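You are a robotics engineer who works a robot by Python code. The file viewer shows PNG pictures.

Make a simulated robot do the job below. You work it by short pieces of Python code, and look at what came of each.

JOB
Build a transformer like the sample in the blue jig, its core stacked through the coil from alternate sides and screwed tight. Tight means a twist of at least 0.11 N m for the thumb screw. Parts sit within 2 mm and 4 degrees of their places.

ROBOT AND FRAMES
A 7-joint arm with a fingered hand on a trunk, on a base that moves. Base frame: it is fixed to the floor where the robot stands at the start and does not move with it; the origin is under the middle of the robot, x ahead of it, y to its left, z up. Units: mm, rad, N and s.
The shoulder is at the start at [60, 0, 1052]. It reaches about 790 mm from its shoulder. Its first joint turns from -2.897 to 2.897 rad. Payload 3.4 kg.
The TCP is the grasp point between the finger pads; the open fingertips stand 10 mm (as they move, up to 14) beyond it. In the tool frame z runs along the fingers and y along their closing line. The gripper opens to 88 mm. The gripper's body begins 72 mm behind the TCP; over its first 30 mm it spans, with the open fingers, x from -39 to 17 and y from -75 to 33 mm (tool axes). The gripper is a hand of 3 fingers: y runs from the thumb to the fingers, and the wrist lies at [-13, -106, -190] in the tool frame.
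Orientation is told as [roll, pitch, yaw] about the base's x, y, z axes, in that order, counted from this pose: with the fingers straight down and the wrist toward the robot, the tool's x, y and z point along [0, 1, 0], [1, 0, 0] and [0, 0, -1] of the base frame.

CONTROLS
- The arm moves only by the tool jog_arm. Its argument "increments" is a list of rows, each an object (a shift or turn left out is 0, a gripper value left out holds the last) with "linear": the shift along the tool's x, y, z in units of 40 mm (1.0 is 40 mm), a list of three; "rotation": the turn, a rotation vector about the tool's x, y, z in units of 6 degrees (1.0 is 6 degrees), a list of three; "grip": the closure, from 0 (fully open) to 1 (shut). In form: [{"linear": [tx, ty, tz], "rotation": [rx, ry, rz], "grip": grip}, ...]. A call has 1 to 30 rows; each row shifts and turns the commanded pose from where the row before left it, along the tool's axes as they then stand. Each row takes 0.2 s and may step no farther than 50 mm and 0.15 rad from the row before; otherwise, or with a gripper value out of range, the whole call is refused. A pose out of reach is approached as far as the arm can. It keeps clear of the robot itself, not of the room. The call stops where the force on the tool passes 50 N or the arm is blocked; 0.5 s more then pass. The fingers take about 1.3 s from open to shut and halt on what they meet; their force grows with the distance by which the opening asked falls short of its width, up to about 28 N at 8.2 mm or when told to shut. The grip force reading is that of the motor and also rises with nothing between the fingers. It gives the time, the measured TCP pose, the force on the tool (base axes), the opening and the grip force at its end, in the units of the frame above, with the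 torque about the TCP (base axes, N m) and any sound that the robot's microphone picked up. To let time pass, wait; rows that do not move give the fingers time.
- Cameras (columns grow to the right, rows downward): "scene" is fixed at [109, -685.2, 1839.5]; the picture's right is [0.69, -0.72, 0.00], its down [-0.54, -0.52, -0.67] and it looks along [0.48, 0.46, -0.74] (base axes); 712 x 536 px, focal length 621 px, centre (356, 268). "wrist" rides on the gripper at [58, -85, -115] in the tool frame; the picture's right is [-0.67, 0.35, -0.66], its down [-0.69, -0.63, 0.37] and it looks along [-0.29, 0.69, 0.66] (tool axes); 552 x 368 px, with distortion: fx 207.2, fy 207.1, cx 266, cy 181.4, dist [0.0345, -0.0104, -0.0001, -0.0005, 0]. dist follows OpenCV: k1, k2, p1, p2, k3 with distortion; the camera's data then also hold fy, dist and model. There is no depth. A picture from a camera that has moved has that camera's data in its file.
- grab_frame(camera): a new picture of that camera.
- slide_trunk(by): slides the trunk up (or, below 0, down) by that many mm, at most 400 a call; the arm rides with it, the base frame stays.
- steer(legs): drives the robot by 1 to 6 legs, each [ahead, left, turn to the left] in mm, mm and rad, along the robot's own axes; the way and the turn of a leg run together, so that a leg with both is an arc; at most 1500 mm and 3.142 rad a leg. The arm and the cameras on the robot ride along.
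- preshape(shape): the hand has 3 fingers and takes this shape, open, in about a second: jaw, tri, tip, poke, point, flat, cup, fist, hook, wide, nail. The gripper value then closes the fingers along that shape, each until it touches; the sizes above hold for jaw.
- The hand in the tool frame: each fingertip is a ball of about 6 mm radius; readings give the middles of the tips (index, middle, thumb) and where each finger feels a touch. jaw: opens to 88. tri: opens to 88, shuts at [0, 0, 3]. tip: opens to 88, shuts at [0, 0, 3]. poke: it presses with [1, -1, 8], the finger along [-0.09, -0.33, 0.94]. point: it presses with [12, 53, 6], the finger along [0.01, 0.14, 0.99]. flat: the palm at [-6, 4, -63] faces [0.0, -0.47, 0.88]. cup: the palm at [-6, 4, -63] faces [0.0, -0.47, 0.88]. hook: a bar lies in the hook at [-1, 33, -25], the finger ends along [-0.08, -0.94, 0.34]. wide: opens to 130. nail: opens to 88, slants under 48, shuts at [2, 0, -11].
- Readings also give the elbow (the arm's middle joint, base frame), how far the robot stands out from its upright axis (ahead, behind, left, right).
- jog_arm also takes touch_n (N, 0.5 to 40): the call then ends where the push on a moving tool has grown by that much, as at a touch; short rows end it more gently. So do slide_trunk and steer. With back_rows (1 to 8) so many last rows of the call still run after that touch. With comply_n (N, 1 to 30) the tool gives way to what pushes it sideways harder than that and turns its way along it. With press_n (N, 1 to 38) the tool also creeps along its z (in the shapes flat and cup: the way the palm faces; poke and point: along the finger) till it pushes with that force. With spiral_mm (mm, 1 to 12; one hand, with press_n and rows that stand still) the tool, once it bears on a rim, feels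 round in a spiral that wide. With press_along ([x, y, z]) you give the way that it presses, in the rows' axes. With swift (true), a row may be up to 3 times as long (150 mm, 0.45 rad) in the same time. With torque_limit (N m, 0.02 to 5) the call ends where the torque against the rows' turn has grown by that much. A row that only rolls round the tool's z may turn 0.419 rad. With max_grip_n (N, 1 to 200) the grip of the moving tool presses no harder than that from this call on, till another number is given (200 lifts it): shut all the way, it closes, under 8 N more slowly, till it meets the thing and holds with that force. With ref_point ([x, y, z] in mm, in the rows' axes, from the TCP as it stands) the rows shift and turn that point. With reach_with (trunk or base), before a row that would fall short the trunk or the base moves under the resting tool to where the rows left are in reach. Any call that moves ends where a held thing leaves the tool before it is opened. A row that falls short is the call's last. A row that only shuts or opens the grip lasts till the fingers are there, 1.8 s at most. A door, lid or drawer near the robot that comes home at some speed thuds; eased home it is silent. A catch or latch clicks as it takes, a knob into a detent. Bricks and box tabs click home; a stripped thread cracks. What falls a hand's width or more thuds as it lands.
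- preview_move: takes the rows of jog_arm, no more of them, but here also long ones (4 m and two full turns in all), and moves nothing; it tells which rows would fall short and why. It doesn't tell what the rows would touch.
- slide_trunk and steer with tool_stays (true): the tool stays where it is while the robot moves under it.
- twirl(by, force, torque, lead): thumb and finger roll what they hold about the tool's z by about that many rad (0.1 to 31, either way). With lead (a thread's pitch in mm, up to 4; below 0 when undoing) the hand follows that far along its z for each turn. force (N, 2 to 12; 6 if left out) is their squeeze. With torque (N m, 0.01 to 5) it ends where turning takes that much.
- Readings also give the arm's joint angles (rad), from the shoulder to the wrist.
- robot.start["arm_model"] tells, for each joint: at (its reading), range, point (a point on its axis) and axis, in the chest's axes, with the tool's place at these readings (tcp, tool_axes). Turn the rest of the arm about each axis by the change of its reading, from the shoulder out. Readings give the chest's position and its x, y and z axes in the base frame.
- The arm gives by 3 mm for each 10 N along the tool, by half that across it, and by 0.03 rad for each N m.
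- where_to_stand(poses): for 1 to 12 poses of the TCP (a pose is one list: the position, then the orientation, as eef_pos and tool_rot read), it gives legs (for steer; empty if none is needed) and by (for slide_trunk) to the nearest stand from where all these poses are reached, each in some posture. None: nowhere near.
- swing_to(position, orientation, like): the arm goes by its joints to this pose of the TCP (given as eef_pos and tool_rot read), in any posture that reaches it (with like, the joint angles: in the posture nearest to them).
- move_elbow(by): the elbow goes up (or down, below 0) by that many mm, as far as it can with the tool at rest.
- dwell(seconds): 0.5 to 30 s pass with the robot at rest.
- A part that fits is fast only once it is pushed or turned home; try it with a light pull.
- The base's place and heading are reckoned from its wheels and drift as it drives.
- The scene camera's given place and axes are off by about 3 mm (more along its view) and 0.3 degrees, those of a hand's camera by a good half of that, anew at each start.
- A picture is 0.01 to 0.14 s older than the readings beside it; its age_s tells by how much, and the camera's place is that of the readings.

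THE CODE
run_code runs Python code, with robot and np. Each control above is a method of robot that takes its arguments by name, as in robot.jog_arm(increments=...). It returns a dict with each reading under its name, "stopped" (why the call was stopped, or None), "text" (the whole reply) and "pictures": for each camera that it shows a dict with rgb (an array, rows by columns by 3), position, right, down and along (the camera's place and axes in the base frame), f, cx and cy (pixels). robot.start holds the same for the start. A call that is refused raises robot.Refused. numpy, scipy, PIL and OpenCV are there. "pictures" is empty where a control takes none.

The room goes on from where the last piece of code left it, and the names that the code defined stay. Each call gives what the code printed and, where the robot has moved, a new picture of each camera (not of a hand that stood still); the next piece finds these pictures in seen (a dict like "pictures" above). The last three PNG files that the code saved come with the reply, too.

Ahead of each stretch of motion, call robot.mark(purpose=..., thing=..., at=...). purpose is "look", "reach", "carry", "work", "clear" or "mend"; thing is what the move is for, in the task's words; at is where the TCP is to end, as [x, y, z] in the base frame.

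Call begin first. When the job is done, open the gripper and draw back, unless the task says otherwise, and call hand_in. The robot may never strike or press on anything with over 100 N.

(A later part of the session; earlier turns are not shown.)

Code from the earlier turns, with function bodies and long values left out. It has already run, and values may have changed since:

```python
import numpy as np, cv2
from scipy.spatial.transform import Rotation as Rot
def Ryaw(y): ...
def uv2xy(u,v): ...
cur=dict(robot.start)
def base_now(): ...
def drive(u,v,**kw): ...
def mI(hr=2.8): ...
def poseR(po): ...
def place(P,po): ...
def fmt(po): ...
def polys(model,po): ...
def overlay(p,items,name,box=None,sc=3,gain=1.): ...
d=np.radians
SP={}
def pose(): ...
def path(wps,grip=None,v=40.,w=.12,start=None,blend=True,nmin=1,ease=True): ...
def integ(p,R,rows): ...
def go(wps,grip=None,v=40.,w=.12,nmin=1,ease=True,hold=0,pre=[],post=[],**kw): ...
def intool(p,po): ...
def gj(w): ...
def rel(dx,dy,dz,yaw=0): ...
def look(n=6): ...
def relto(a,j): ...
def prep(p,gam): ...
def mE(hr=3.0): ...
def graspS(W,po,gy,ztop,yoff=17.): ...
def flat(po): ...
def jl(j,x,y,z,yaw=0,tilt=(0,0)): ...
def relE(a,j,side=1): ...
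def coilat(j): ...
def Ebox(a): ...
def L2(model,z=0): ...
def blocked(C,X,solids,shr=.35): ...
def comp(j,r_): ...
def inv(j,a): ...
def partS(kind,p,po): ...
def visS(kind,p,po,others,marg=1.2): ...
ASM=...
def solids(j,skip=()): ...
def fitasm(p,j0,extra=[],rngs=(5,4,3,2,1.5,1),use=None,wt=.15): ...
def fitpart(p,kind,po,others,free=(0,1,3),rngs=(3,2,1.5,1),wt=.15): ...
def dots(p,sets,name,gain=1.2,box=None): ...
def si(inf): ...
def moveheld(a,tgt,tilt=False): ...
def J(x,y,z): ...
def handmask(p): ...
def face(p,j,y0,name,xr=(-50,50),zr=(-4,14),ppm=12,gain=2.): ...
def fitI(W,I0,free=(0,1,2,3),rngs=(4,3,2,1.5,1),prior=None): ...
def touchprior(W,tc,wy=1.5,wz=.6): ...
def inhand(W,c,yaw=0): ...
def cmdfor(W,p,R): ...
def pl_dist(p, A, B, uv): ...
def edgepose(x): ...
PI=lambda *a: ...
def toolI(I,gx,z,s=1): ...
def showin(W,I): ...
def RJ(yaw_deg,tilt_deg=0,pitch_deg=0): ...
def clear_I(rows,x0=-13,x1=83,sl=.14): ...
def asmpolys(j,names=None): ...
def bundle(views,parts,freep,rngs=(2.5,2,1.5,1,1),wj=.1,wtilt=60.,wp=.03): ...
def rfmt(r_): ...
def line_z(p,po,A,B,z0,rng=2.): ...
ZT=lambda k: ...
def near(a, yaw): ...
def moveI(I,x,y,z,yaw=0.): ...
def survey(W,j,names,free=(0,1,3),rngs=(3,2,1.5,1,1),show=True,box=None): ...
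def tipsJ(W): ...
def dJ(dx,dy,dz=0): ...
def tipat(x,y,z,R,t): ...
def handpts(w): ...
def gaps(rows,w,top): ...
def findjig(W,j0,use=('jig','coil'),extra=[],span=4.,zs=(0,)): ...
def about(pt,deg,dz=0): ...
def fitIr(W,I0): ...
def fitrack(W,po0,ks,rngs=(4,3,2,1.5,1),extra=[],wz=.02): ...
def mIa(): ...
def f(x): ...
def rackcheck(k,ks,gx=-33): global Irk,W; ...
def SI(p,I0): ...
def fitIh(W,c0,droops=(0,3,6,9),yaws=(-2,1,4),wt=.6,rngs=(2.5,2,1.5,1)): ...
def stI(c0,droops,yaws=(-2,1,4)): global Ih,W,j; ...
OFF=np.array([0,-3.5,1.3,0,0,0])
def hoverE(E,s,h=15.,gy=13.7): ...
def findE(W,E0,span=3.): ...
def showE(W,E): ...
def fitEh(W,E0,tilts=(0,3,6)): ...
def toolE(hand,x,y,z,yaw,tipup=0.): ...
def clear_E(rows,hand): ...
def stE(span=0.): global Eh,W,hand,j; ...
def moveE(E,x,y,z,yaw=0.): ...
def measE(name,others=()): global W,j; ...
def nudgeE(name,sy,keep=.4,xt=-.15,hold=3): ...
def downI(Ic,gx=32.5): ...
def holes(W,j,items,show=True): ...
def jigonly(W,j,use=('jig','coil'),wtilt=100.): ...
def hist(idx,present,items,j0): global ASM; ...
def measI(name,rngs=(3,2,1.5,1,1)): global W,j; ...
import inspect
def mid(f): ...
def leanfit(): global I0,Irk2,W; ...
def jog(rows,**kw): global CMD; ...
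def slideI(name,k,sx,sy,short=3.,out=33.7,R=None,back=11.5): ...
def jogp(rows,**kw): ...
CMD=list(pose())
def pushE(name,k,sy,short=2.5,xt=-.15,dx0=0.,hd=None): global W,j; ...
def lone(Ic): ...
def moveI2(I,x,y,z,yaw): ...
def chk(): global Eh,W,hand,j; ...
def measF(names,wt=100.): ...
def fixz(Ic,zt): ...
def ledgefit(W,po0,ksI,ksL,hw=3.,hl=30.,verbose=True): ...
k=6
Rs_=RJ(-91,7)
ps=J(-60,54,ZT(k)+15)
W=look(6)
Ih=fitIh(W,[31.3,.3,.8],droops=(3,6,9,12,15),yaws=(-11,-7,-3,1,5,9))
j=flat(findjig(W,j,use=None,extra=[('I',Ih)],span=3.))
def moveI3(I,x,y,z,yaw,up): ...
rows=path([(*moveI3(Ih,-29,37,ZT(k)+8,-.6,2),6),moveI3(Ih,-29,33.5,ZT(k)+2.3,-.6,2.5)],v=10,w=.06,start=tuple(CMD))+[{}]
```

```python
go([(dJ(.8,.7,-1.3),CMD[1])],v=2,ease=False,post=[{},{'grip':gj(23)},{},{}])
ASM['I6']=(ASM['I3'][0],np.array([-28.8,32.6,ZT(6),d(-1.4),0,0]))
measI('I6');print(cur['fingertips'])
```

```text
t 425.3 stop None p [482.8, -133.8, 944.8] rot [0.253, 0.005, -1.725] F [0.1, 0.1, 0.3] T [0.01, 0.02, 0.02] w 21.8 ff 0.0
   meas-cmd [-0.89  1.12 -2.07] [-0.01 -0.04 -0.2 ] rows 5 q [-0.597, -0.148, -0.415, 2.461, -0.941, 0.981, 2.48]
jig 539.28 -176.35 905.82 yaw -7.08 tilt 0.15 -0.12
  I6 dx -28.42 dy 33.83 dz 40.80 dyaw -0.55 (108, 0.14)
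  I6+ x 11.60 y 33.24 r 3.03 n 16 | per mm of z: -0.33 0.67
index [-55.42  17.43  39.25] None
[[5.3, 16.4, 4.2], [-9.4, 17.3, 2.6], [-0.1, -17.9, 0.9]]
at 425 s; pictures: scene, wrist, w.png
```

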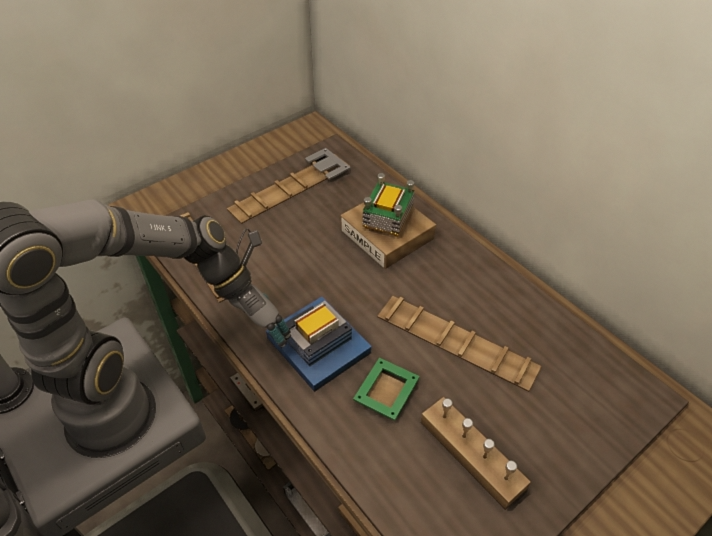

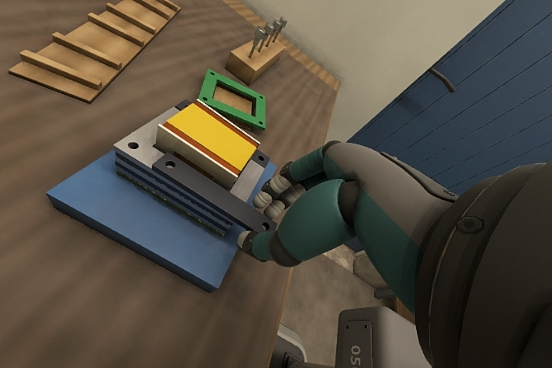

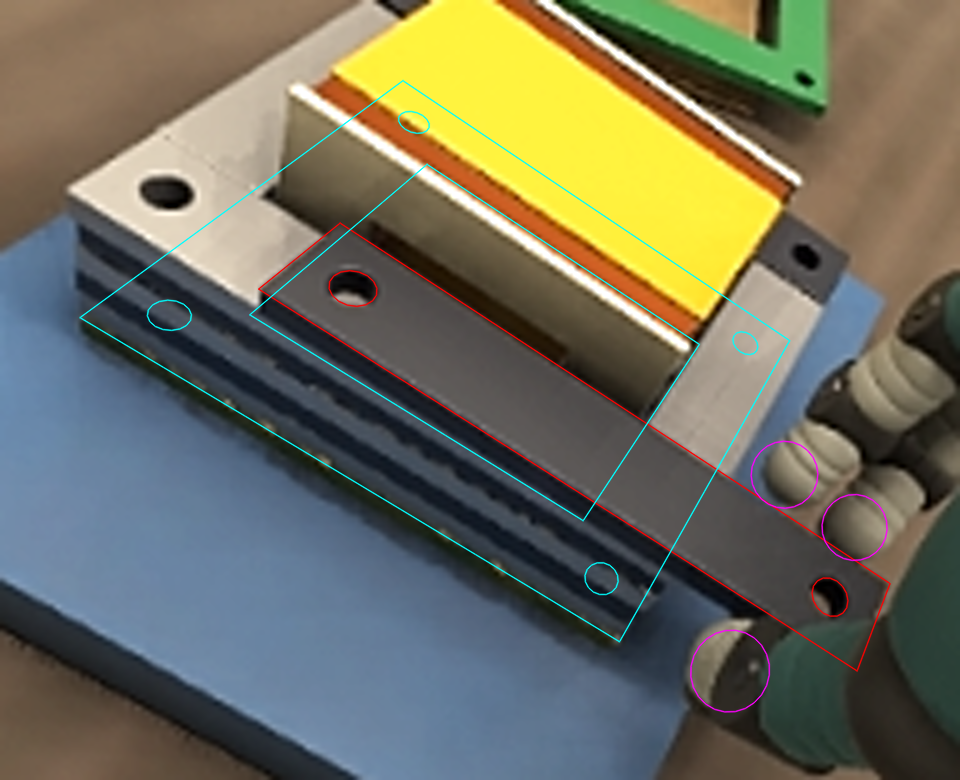

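```python
src=inspect.getsource(slideI).replace("back=11.5):","back=11.5,end=32.4):").replace("sy*32.4+YT+o","sy*end+YT+o").replace("[XT+sx*short,sy*32.1,0]","[XT+sx*short,sy*(end-.3),0]");exec(src)
ASM['I6'][1][[0,1,3]]=[-28.42,33.7,d(-.6)]
Rn=CMD[1]@Rot.from_euler('y',d(-10)).as_matrix()
slideI('I6',6,-1,1,R=Rn,back=11.5,out=34.8,end=33.8)
```

```text
t 429.1 stop None p [485.9, -118.5, 946.2] rot [0.079, 0.006, -1.721] F [-1.1, -0.1, -0.8] T [-0.01, 0.03, -0.02] w 23.2 ff 0.1
   meas-cmd [ 0.7  -0.18  0.88] [ 0.05 -0.08  0.03] rows 18 q [-0.613, -0.033, -0.405, 2.321, -0.754, 1.089, 2.274]
jig 539.36 -176.79 904.19 yaw -6.99 tilt 0.04 -0.18
  I6 dx -3.73 dy 33.94 dz 40.80 dyaw 0.27 (133, 0.11)
  I6- x -43.79 y 33.55 r 2.91 n 16 | per mm of z: 0.28 0.84
  I6+ x 36.26 y 33.89 r 2.99 n 16 | per mm of z: -0.38 0.84
index [-56.4   34.61  38.44] None
by holes dx -3.76 dy 33.72 dz 40.80 dyaw 0.24
at 429 s; pictures: scene, wrist, w.png
```

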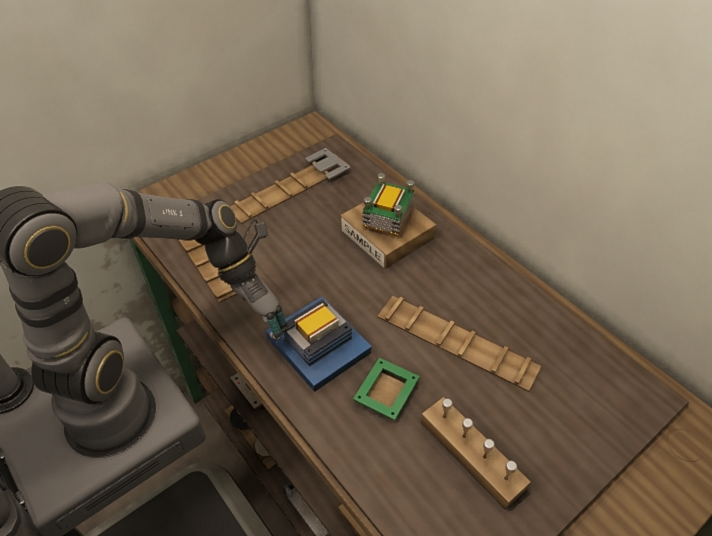

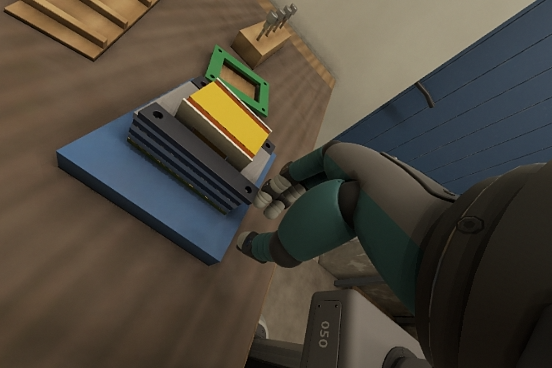

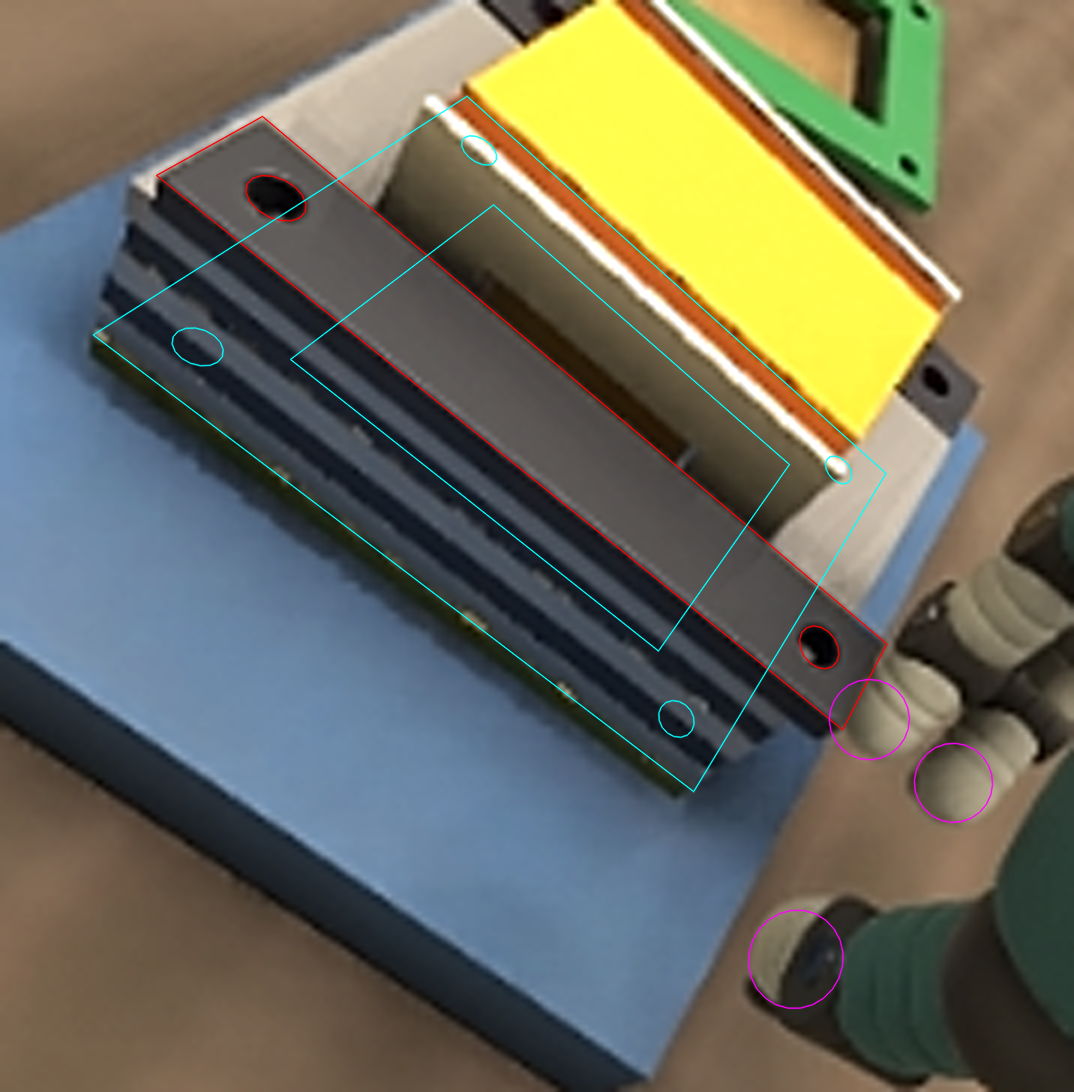

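```python
go([(dJ(3.4,0),CMD[1])],v=1.6,ease=False,hold=3)
ASM['I6'][1][0]=-.4
measI('I6')
```

```text
t 430.3 stop None p [488.4, -118.1, 946.2] rot [0.08, 0.006, -1.721] F [0.5, -0.5, 0.1] T [0.0, -0.01, -0.01] w 23.2 ff 0.1
   meas-cmd [-0.17  0.64  0.88] [ 0.04 -0.14  0.03] rows 6 q [-0.611, -0.023, -0.405, 2.309, -0.749, 1.087, 2.271]
jig 539.80 -177.10 904.12 yaw -6.97 tilt 0.06 -0.23
  I6 dx -0.70 dy 34.04 dz 40.80 dyaw 0.12 (133, 0.1)
  I6- x -40.76 y 33.92 r 2.99 n 16 | per mm of z: 0.28 0.84
  I6+ x 39.23 y 33.91 r 3.03 n 16 | per mm of z: -0.38 0.84
index [-53.46  34.89  38.49] None
by holes dx -0.77 dy 33.92 dz 40.80 dyaw -0.01
at 430 s; pictures: scene, wrist, w.png
```

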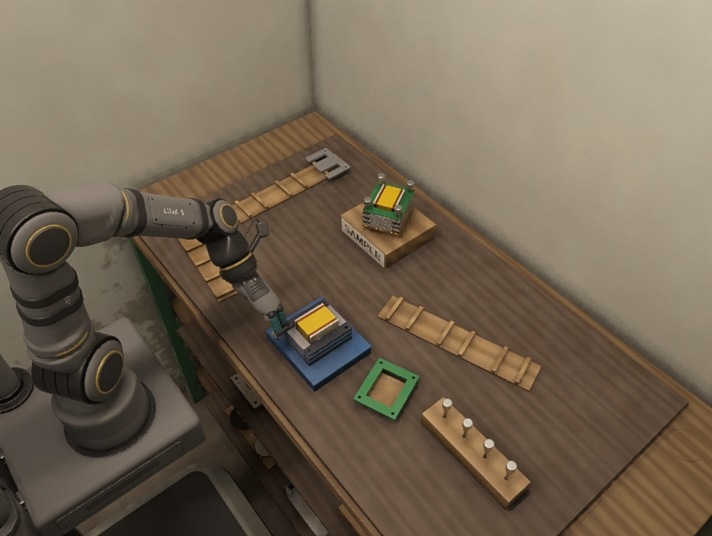

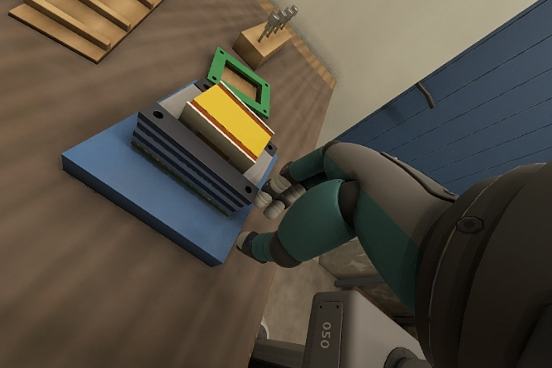

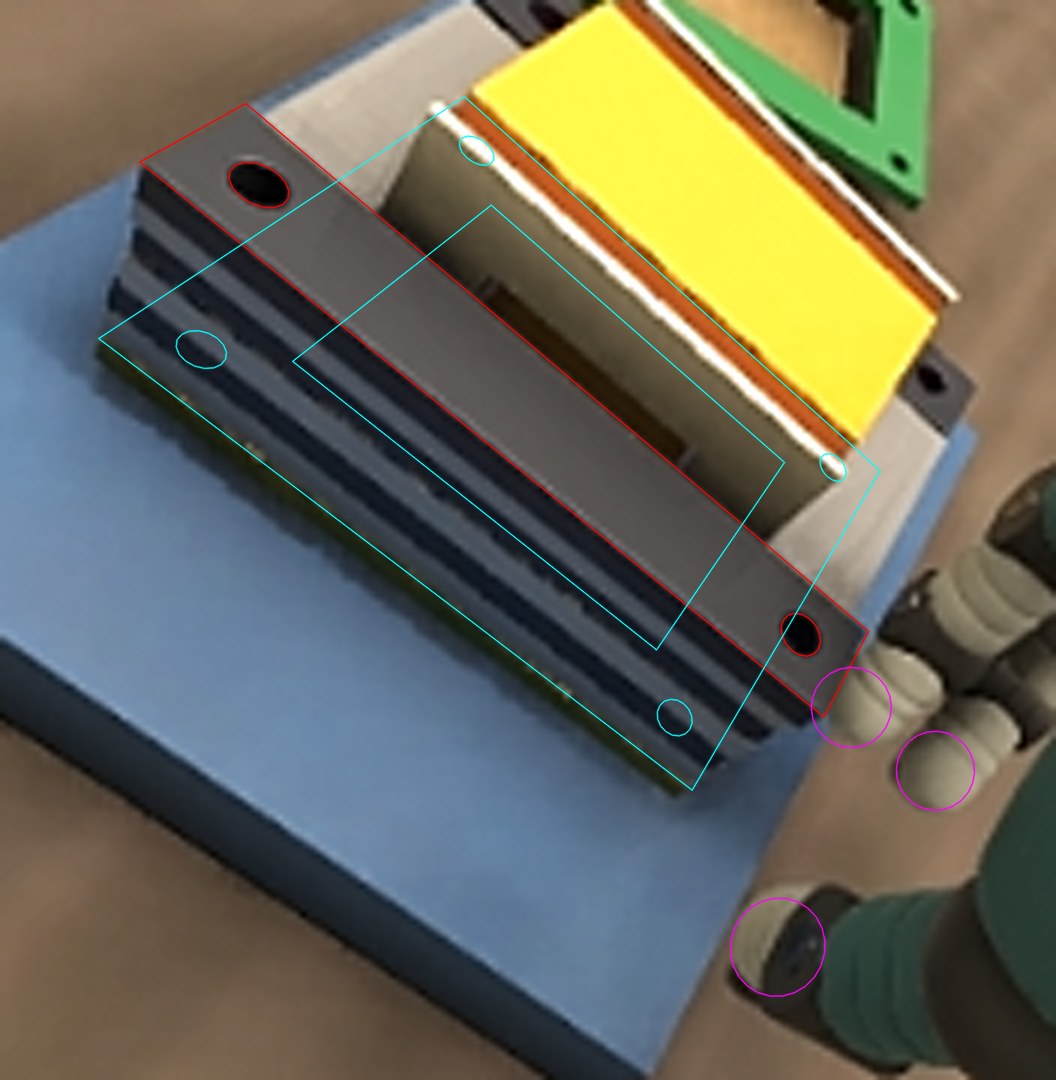

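```python
L0=(CMD[0]-j[:3])@poseR(j);R=RJ(6.25);zt=ZT(6)-6+4.9
robot.mark(purpose='work',thing='I lamination',at=[float(a) for a in J(.5,50.8,zt)])
pre=path([(dJ(-3.5,0,1),CMD[1])],v=5,start=tuple(CMD));st=integ(CMD[0],CMD[1],pre)[-1]
rows=pre+path([(J(L0[0]-6,L0[1]+6,L0[2]+4),CMD[1],3),(J(L0[0]-4,94,50),CMD[1],14),(J(-22,97,50),RJ(-45),15),(J(2,77,zt+5),R,10),(J(1.5,59.5,zt+.8),R)],grip=(gj(66),7),v=22,w=.145,start=st)+[{},{}]
gaps(rows,24,41);gaps(rows,66,41);jogp(rows)
W=look(8);prep(W,1.);j=flat(findjig(W,j,use=None,span=2.));print(tipsJ(W), ((W['tp']-j[:3])@poseR(j)).round(2),cur['elbow'])
h=holes(W,j,[('I6-',-40.7,33.9,ZT(6)),('I6+',39.3,33.9,ZT(6)),('I5-',-39.9,-32.1,ZT(5))])
overlay(W,[asmpolys(j)],'w.png',gain=1.3)
```

```text
tcp xyz | gap to coil, stack, jig
[[-61 -64 -62 -56 -49 -42 -36 -29 -24 -19 -15 -11  -7  -4   0   2   2   2
    2]
 [ 52  62  83  93  95  95  96  96  95  93  91  88  85  82  77  67  60  60
   60]
 [ 42  46  49  50  50  50  50  50  49  49  48  48  47  46  45  42  40  40
   40]
 [ 18  21  27  28  28  25  26  28  29  30  32  33  35  37  37  29  22  22
   22]
 [  4   7  18  24  24  24  25  26  26  26  26  26  26  25  23  14   7   7
    7]
 [ 32  36  40  41  41  42  42  42  41  41  40  39  39  37  35  32  30  30
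   30]]
tcp xyz | gap to coil, stack, jig
[[-61 -64 -62 -56 -49 -42 -36 -29 -24 -19 -15 -11  -7  -4   0   2   2   2
    2]
 [ 52  62  83  93  95  95  96  96  95  93  91  88  85  82  77  67  60  60
   60]
 [ 42  46  49  50  50  50  50  50  49  49  48  48  47  46  45  42  40  40
   40]
 [ 19  21  24  22  22  19  21  23  25  26  28  31  33  37  40  31  24  24
   24]
 [  4   7   7  12  12  13  14  15  17  18  19  20  22  23  23  15   8   8
    8]
 [ 34  38  40  41  41  42  42  42  41  41  40  39  39  37  35  32  30  30
   30]]
t 434.2 stop None p [548.0, -116.6, 943.6] rot [0.005, 0.0, -0.012] F [-0.3, 0.3, 0.2] T [-0.01, 0.05, 0.0] w 66.1 ff 0.1
   meas-cmd [-0.51  1.62 -1.02] [ 0.29 -0.    0.03] rows 19 q [-1.166, -0.387, -1.312, 2.381, -0.595, 0.281, 0.166]
jig 541.95 -177.00 906.04 yaw -7.06 {'n': 345, 'med': 0.111, 'inl': 0.93}
[[ 36.8  69.   34.9]
 [ 38.3  54.8  35.2]
 [-40.1  55.3  37.3]] [-0.71 59.14 38.59] [177.8, -123.9, 1295.9]
  I6- x -40.81 y 33.66 r 2.94 n 14 | per mm of z: -0.45 0.64
  I5- x -40.08 y -32.11 r 2.96 n 16 | per mm of z: -0.44 1.16
at 434 s; pictures: scene, wrist, w.png
```

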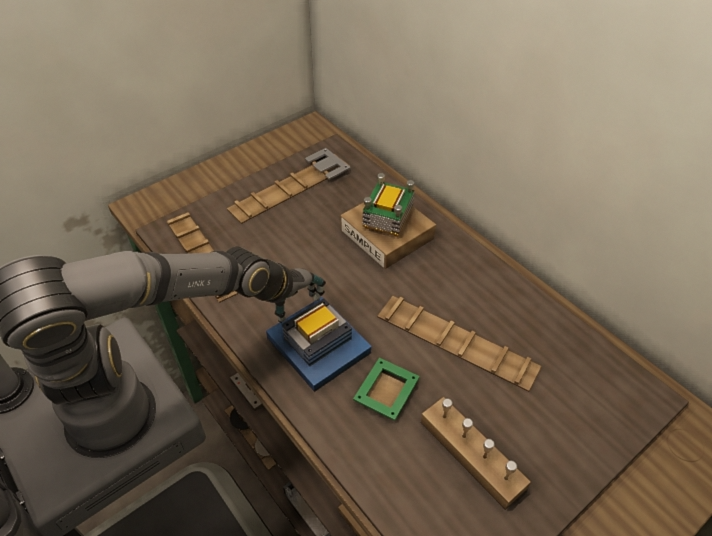

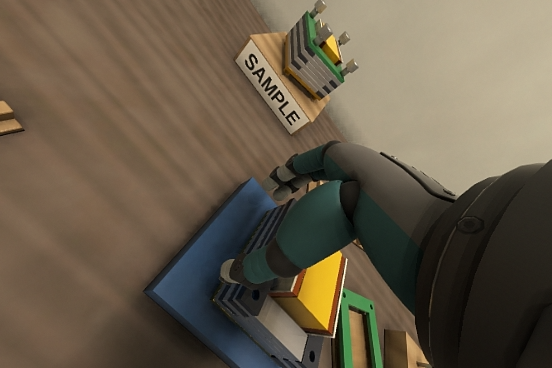

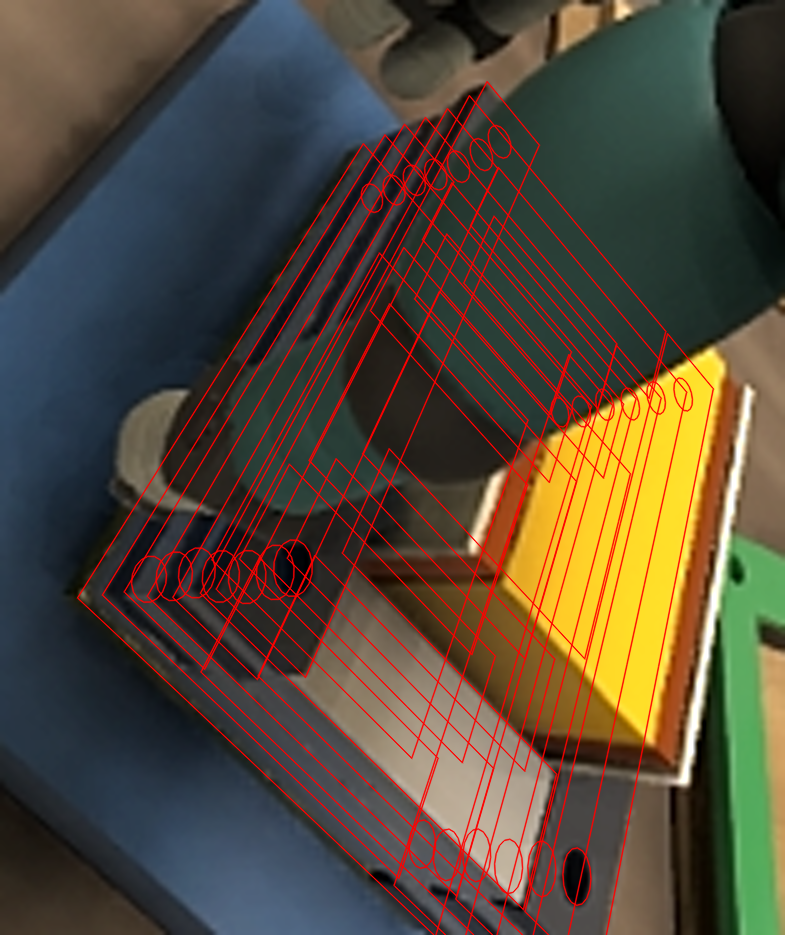

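```python
go([(dJ(.3,-5,1.1),CMD[1],1),(dJ(.8,-8.6,1.1),CMD[1])],v=2.2,ease=False,hold=3)
W=look(8);prep(W,1.);ASM['I6'][1][[0,1,3]]=[-.5,31.8,0];j=flat(findjig(W,j,use=None,span=1.));print(tipsJ(W), ((W['tp']-j[:3])@poseR(j)).round(2),cur.get('touch'))
j_,Rl=measF(['I6','I5'])
overlay(W,[polys(mI(3),comp(j_,Rl['I6']))],'w.png',gain=1.8,box=(200,170,330,340),sc=6)
```

```text
t 435.8 stop None p [546.9, -126.9, 944.7] rot [0.003, 0.001, -0.014] F [-0.3, -0.2, 0.1] T [-0.01, 0.0, 0.01] w 66.1 ff 0.1
   meas-cmd [-1.34 -0.05 -1.02] [ 0.17  0.06 -0.08] rows 7 q [-1.175, -0.412, -1.342, 2.361, -0.6, 0.298, 0.138]
jig 540.96 -176.26 905.09 yaw -7.12 {'n': 359, 'med': 0.126, 'inl': 0.85}
[[ 38.7  59.7  36.9]
 [ 40.1  45.6  37.2]
 [-38.3  46.1  39.3]] [ 1.11 49.93 40.64] [None, None, [-5.9, -39.5, 1.3]]
jig 540.90 -176.20 904.96 yaw -7.12 tilt 0.41 0.11
  I6 dx -0.42 dy 31.40 dz 40.80 dyaw -0.58 (44, 0.14)
  I5 dx 0.05 dy -31.96 dz 34.80 dyaw 0.24 (38, 0.14)
at 436 s; pictures: scene, wrist, w.png
```

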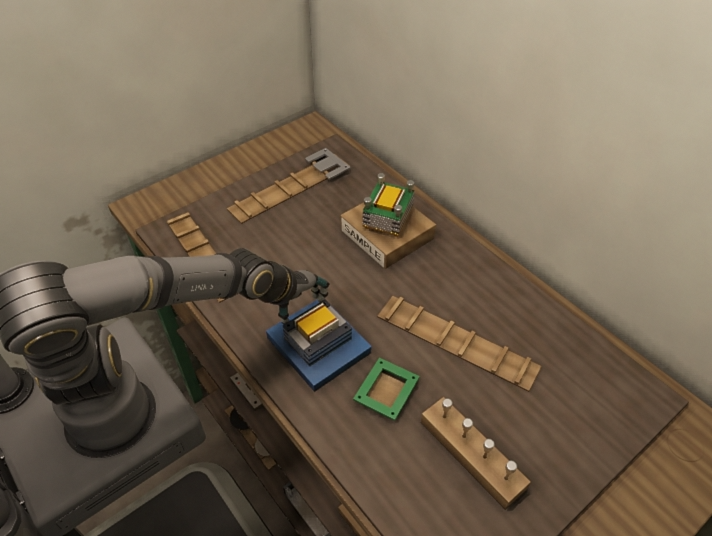

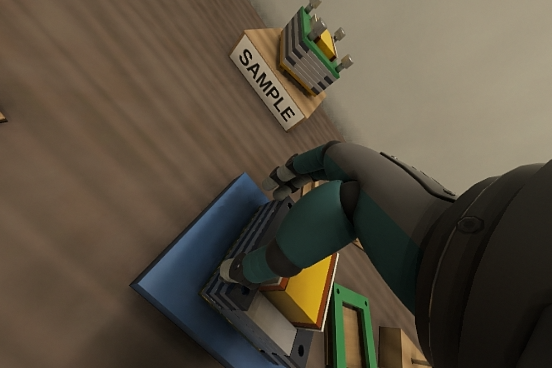

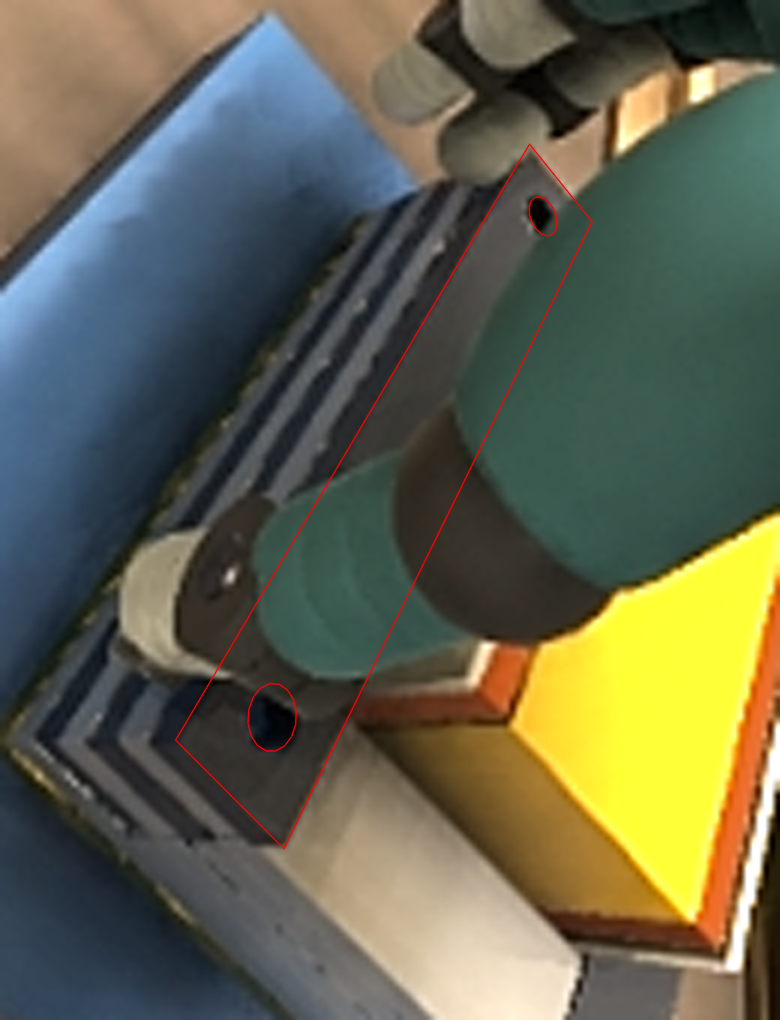

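```python
ASM['I6'][1][[0,1,3]]=[-.45,31.5,0]
E3_=SP['EL3']+OFF;print(fmt(E3_),fmt(SP['EL1']+OFF))
robot.mark(purpose='reach',thing='E lamination',at=[float(a) for a in place([[0,8,-1.5]],E3_)[0]])
pre=path([(dJ(0,4,0),CMD[1])],v=5,start=tuple(CMD));st=integ(CMD[0],CMD[1],pre)[-1]
jogp(pre+path([(dJ(0,12,4),CMD[1],5),(J(25,95,55),RJ(.4))],grip=(gj(76),2),v=25,start=st)+[{}])
W=look(8);prep(W,1.);j=flat(findjig(W,j,use=None,span=1.5));j_,Rl=measF(['I6']);h=holes(W,j_,[('I6-',-40.45,31.5,ZT(6)),('I6+',39.55,31.5,ZT(6))]);JB=j.copy()
```

```text
905.28 182.24 901.30 yaw -96.12 686.44 207.02 901.30 yaw -96.71
t 437.3 stop None p [577.0, -83.9, 959.4] rot [0.002, 0.0, -0.113] F [0.5, 0.4, 1.2] T [-0.01, 0.02, 0.0] w 76.3 ff 0.1
   meas-cmd [-0.54  1.19 -0.69] [ 0.11 -0.01  0.24] rows 6 q [-1.21, -0.188, -1.216, 2.295, -0.476, 0.293, 0.344]
jig 540.78 -176.69 905.69 yaw -7.03 {'n': 301, 'med': 0.148, 'inl': 0.92}
jig 540.77 -176.59 905.61 yaw -7.01 tilt 0.15 -0.04
  I6 dx -0.23 dy 31.41 dz 40.80 dyaw 0.02 (50, 0.09)
at 437 s; pictures: scene, wrist
```

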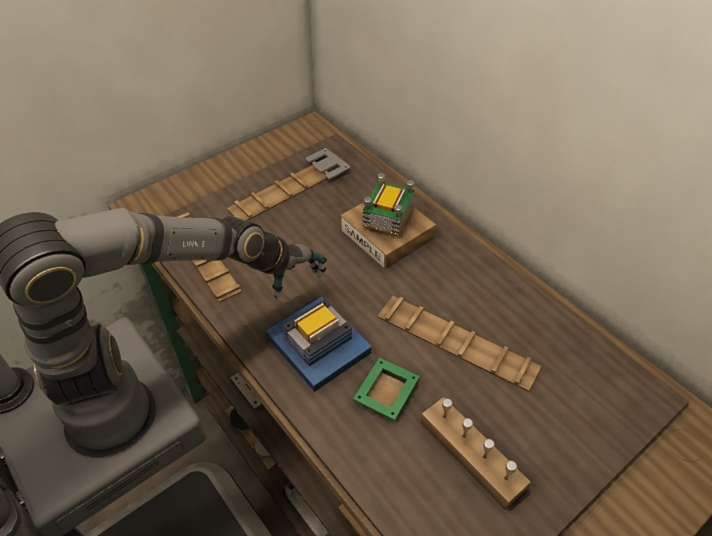

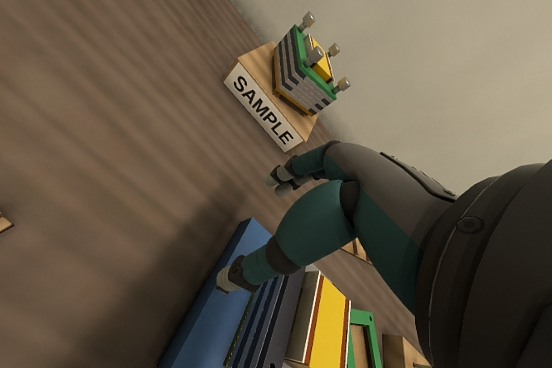

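```python
def toolD(E,h,pitch=0.):
    return place([[1,8,h]],E)[0],Ryaw(E[3]+np.pi/2)@Rot.from_euler('x',d(pitch)).as_matrix()
b=base_now();E1_=SP['EL1']+OFF
for v_ in(160,200,240):
  sh=np.r_[uv2xy(170,v_)-b[:2],0]
  p,R=toolD(E3_,17);pg=toolD(E3_,-2)[0]
  for nm,w_ in dict(direct=[(p+[-40,0,25]-sh,R,30)],left=[(CMD[0]+[30,70,0],R,40),(p+[-40,0,25]-sh,R,30)],left2=[(CMD[0]+[20,130,0],R,50),(p+[-40,0,25]-sh,R,30)]).items():
    rows=path(w_+[(p-sh,R,1),(pg-sh,R)],v=38,start=tuple(CMD))
    print(v_,nm,len(rows),robot.preview_move(increments=rows)['text'][:150].split('\n')[0])
```

```text
160 direct 11 every row is in reach
160 left 11 every row is in reach
160 left2 13 every row is in reach
200 direct 10 every row is in reach
200 left 11 every row is in reach
200 left2 13 every row is in reach
240 direct 10 every row is in reach
240 left 11 every row is in reach
240 left2 13 every row is in reach
at 437 s; pictures: scene, wrist
```

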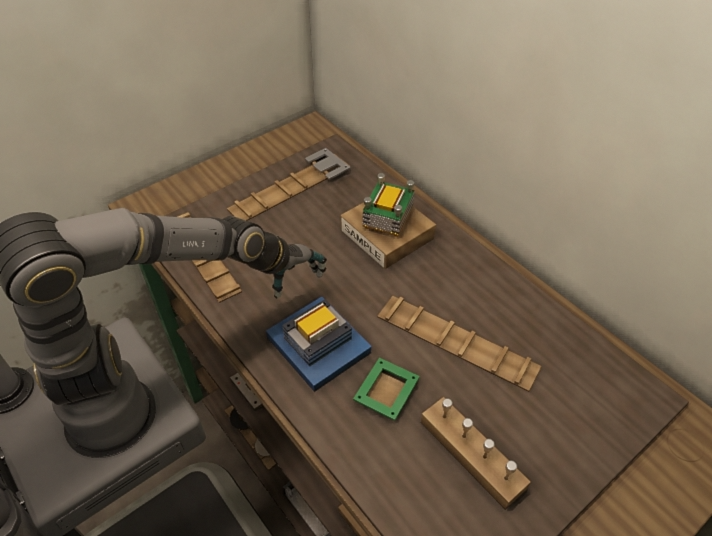

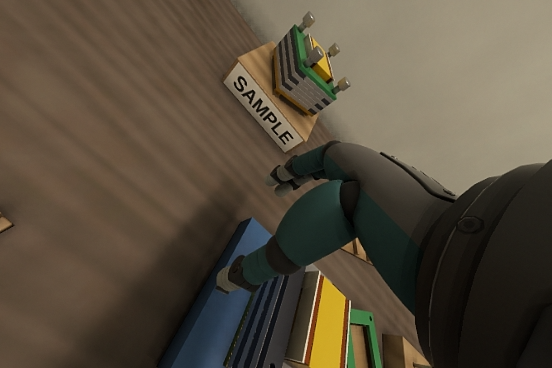

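```python
r=drive(170,190);CMD=list(pose());print(base_now())
p,R=toolD(E3_,17)
jogp(path([(p+[-45,0,25],R,30),(p,R)],v=38,start=tuple(CMD))+[{},{}])
W=look(6);prep(W,1.);E=findE(W,E3_,span=4.);print('centre in tool',(W['tR'].T@(place([[0,8]],E)[0]-W['tp'])).round(2),cur['fingertips'])
overlay(W,[polys(mE(),E)],'w.png',gain=1.2)
```

```text
leg [3.52320e+01 1.97078e+02 3.00000e-03]
t 438.9 stop None p [636.7, 107.1, 958.5] rot [0.002, 0.002, -0.112] F [-0.3, -0.1, -0.3] T [0.01, -0.01, 0.01] w 76.3 ff 0.1
[ 1.92000000e+02  1.65400000e+02 -1.20795143e-01]
t 442.3 stop None p [912.3, 181.1, 919.7] rot [0.002, 0.002, -0.11] F [0.5, 0.2, 0.1] T [0.0, 0.01, -0.01] w 76.4 ff 0.1
   meas-cmd [-0.83  0.7   1.4 ] [ 0.13  0.1  -0.19] rows 12 q [-0.38, 1.124, -0.59, 0.742, 0.562, 0.737, -0.037]
E 907.20 183.50 899.63 yaw -96.58 {'n': 164, 'med': 0.097, 'inl': 0.98} grip point in tool [ 2.34  7.48 18.66]
centre in tool [ 2.38  1.78 18.67] [[4.5, 44.3, 4.5], [-8.8, 44.5, 2.6], [0.5, -45.4, 2.4]]
at 442 s; pictures: scene, wrist, w.png
```

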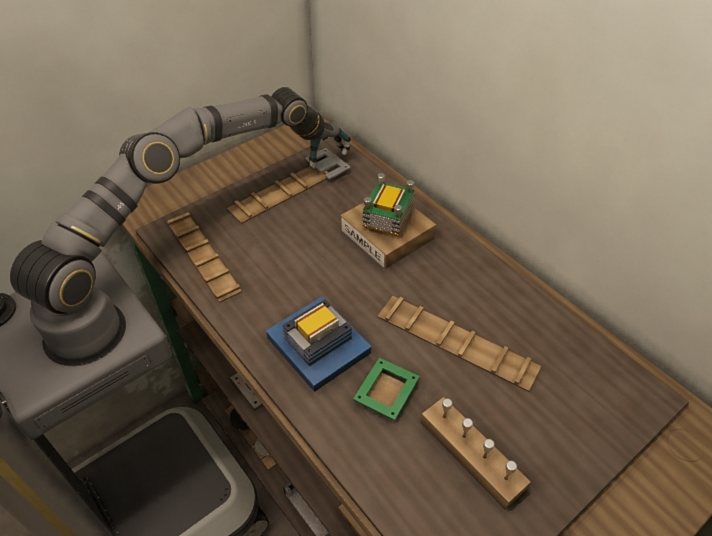

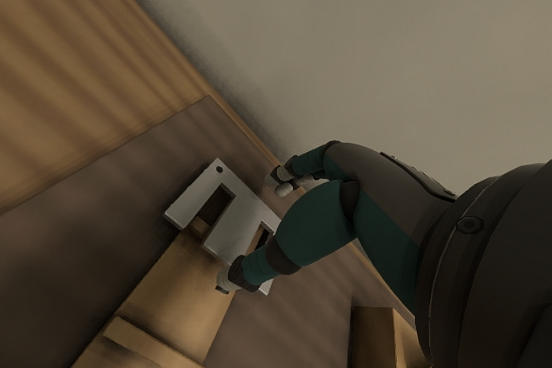

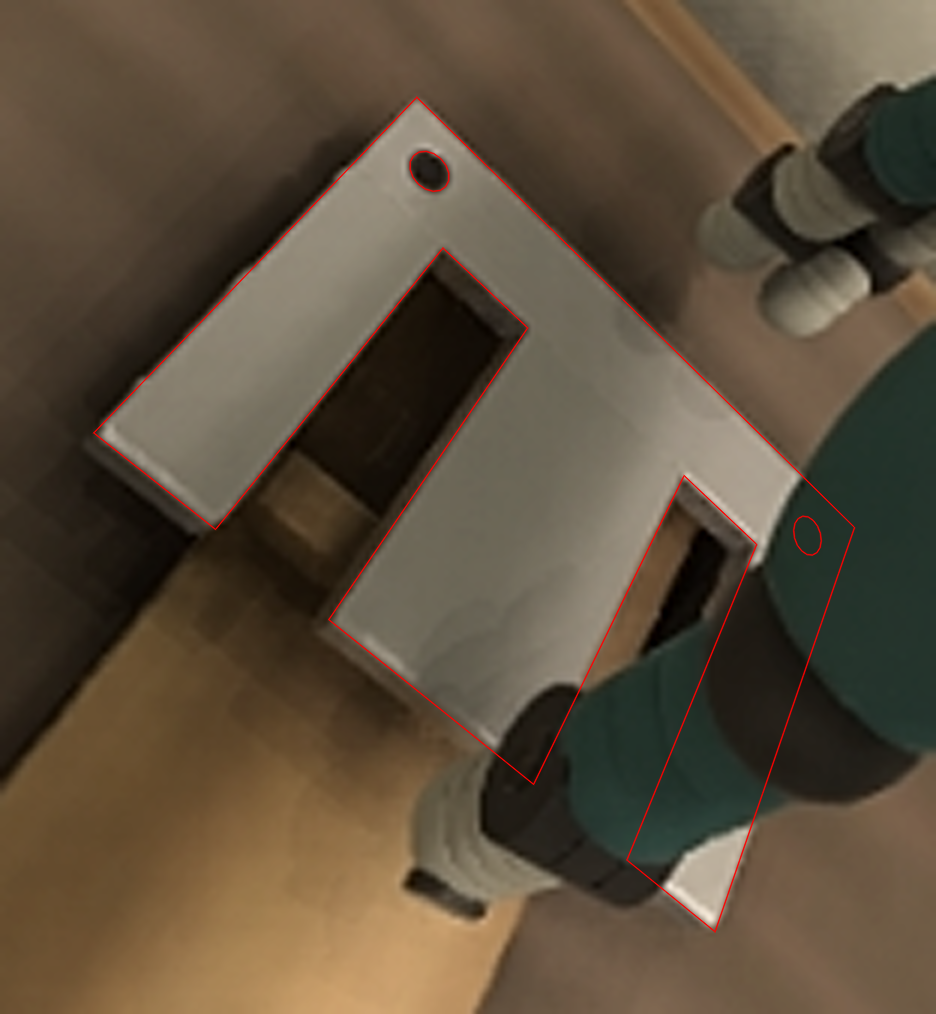

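```python
c=W['tR'].T@(place([[0,8]],E)[0]-W['tp'])
p,R=rel(c[0]+.7,c[1]-.3,c[2]+.7,d(-.3))
jogp(path([(p+[0,0,11],R,3),(p,R)],v=5,start=tuple(CMD))+[{},{}],touch_n=4)
W=look(6);prep(W,1.);E=findE(W,E,span=1.5);print('centre in tool',(W['tR'].T@(place([[0,8]],E)[0]-W['tp'])).round(2),cur['fingertips'])
overlay(W,[polys(mE(),E)],'w.png',gain=1.4)
```

```text
t 444.1 stop None p [914.1, 183.6, 898.6] rot [0.002, 0.0, -0.11] F [-0.1, -0.4, -0.8] T [0.01, -0.02, 0.02] w 76.4 ff 0.1
   meas-cmd [-0.83  0.3  -0.33] [ 0.11 -0.01  0.11] rows 8 q [-0.377, 1.166, -0.579, 0.73, 0.562, 0.703, -0.03]
E 905.67 184.27 900.66 yaw -96.66 {'n': 135, 'med': 0.086, 'inl': 1.0} grip point in tool [-0.13  4.4  -1.73]
centre in tool [-0.09 -1.3  -1.73] [[4.5, 44.3, 4.5], [-8.8, 44.5, 2.6], [0.5, -45.4, 2.4]]
at 444 s; pictures: scene, wrist, w.png
```

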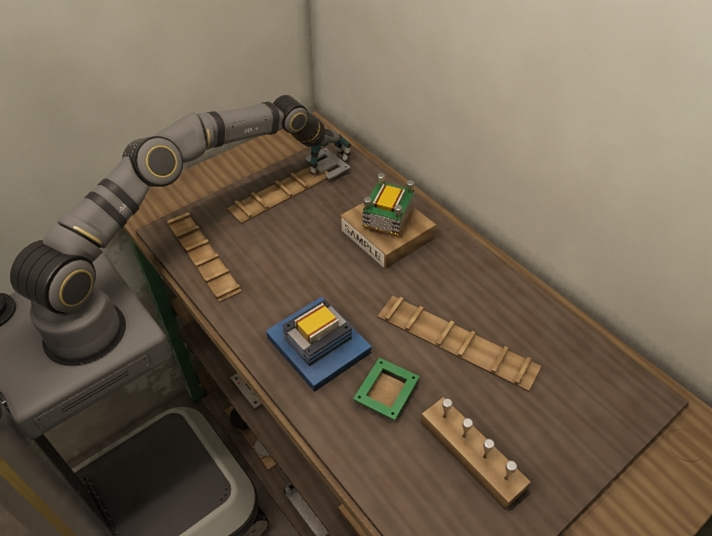

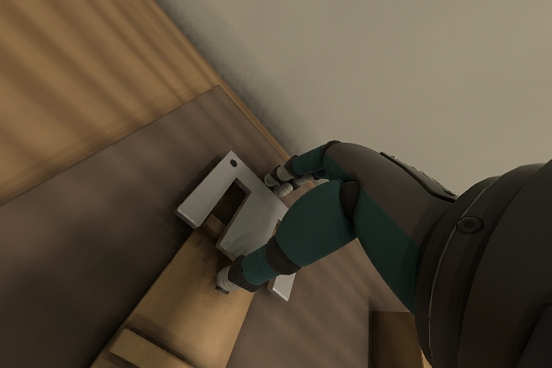

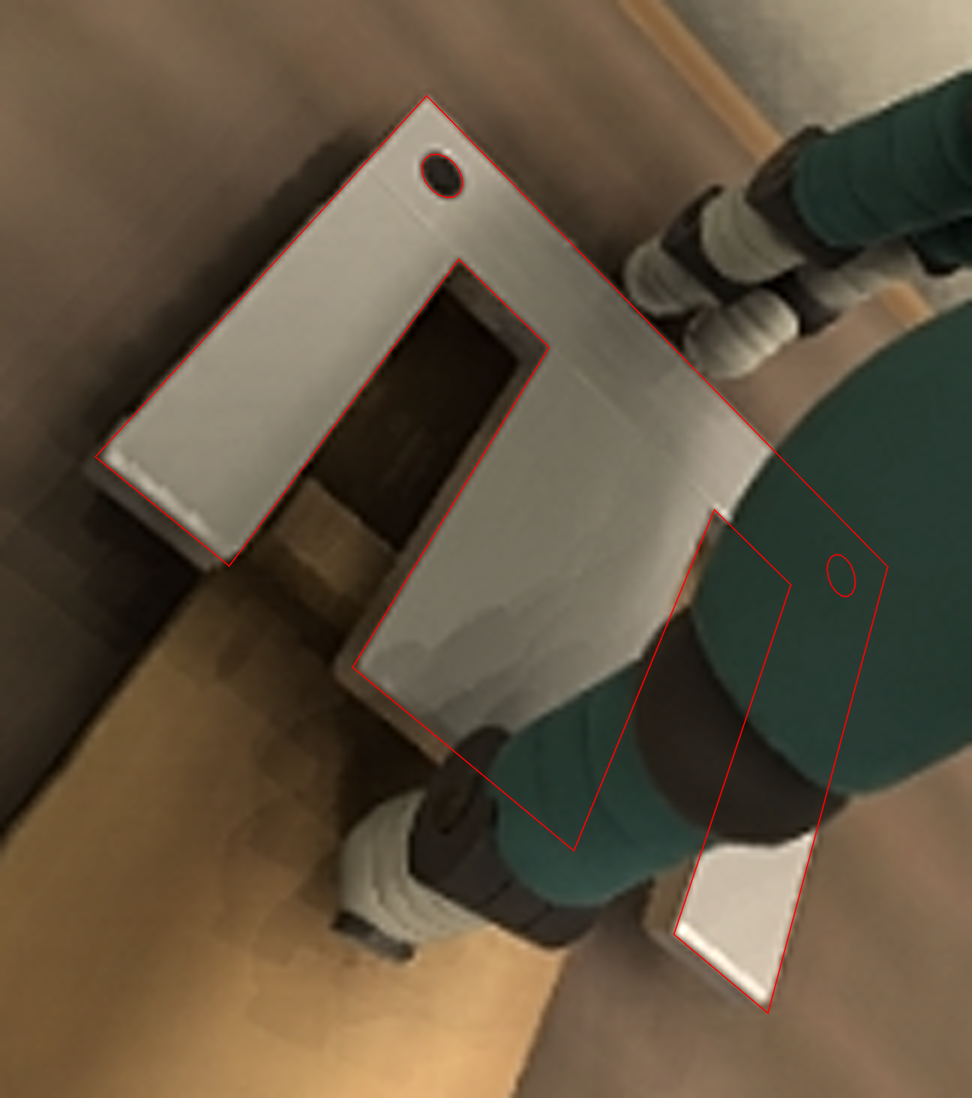

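```python
go([rel(0,-1,-.5)],v=2,ease=False,post=[{'grip':gj(66)},{'grip':gj(61)},{'grip':gj(54)},{}]);print(cur.get('touch'))
Et=comp(E,np.array([0,-220.,0,0,0,0]));print(fmt(Et),fmt(E1_))
robot.mark(purpose='carry',thing='E lamination',at=[float(a) for a in toolD(Et,-1)[0]])
go([(CMD[0]+[-2,0,14],CMD[1])],v=7,hold=0)
W=look(6);prep(W,1.);Eh=fitEh(W,E+[-2,0,14,0,0,0],tilts=(-2,0,2));hand=intool(W,Eh);print(cur.get('touch'))
overlay(W,[polys(mE(),Eh)],'w.png',gain=1.4)
```

```text
t 446.4 stop None p [914.9, 183.7, 900.0] rot [0.002, 0.0, -0.11] F [-0.9, -0.3, -0.7] T [-0.05, 0.02, 0.06] w 57.3 ff 14.8
   meas-cmd [0.97 0.29 0.57] [ 0.11 -0.01  0.11] rows 5 q [-0.38, 1.161, -0.579, 0.738, 0.562, 0.702, -0.031]
[[4.6, 32.9, 3.8], [-9.6, 32.0, 2.8], [0.1, -30.6, 2.9]]
687.16 209.77 900.66 yaw -96.66 686.44 207.02 901.30 yaw -96.71
t 447.9 stop None p [912.7, 185.8, 912.7] rot [0.002, 0.0, -0.11] F [0.7, -0.6, -1.8] T [-0.01, 0.02, -0.02] w 58.7 ff 14.3
   meas-cmd [ 0.77  2.39 -0.73] [ 0.11 -0.01  0.11] rows 4 q [-0.387, 1.129, -0.585, 0.75, 0.553, 0.723, -0.028]
E 904.63 184.70 915.08 yaw -96.63 tilt 0.39 0.83 {'n': 129, 'med': 0.11, 'inl': 0.99}
grip point [ 0.4   6.3  -1.44] tips down -0.8  thumb side down 0.2  yaw -89.6
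[[4.4, 32.6, 3.7], [-8.6, 32.8, 3.5], [-0.5, -31.0, 2.1]]
at 448 s; pictures: scene, wrist, w.png
```

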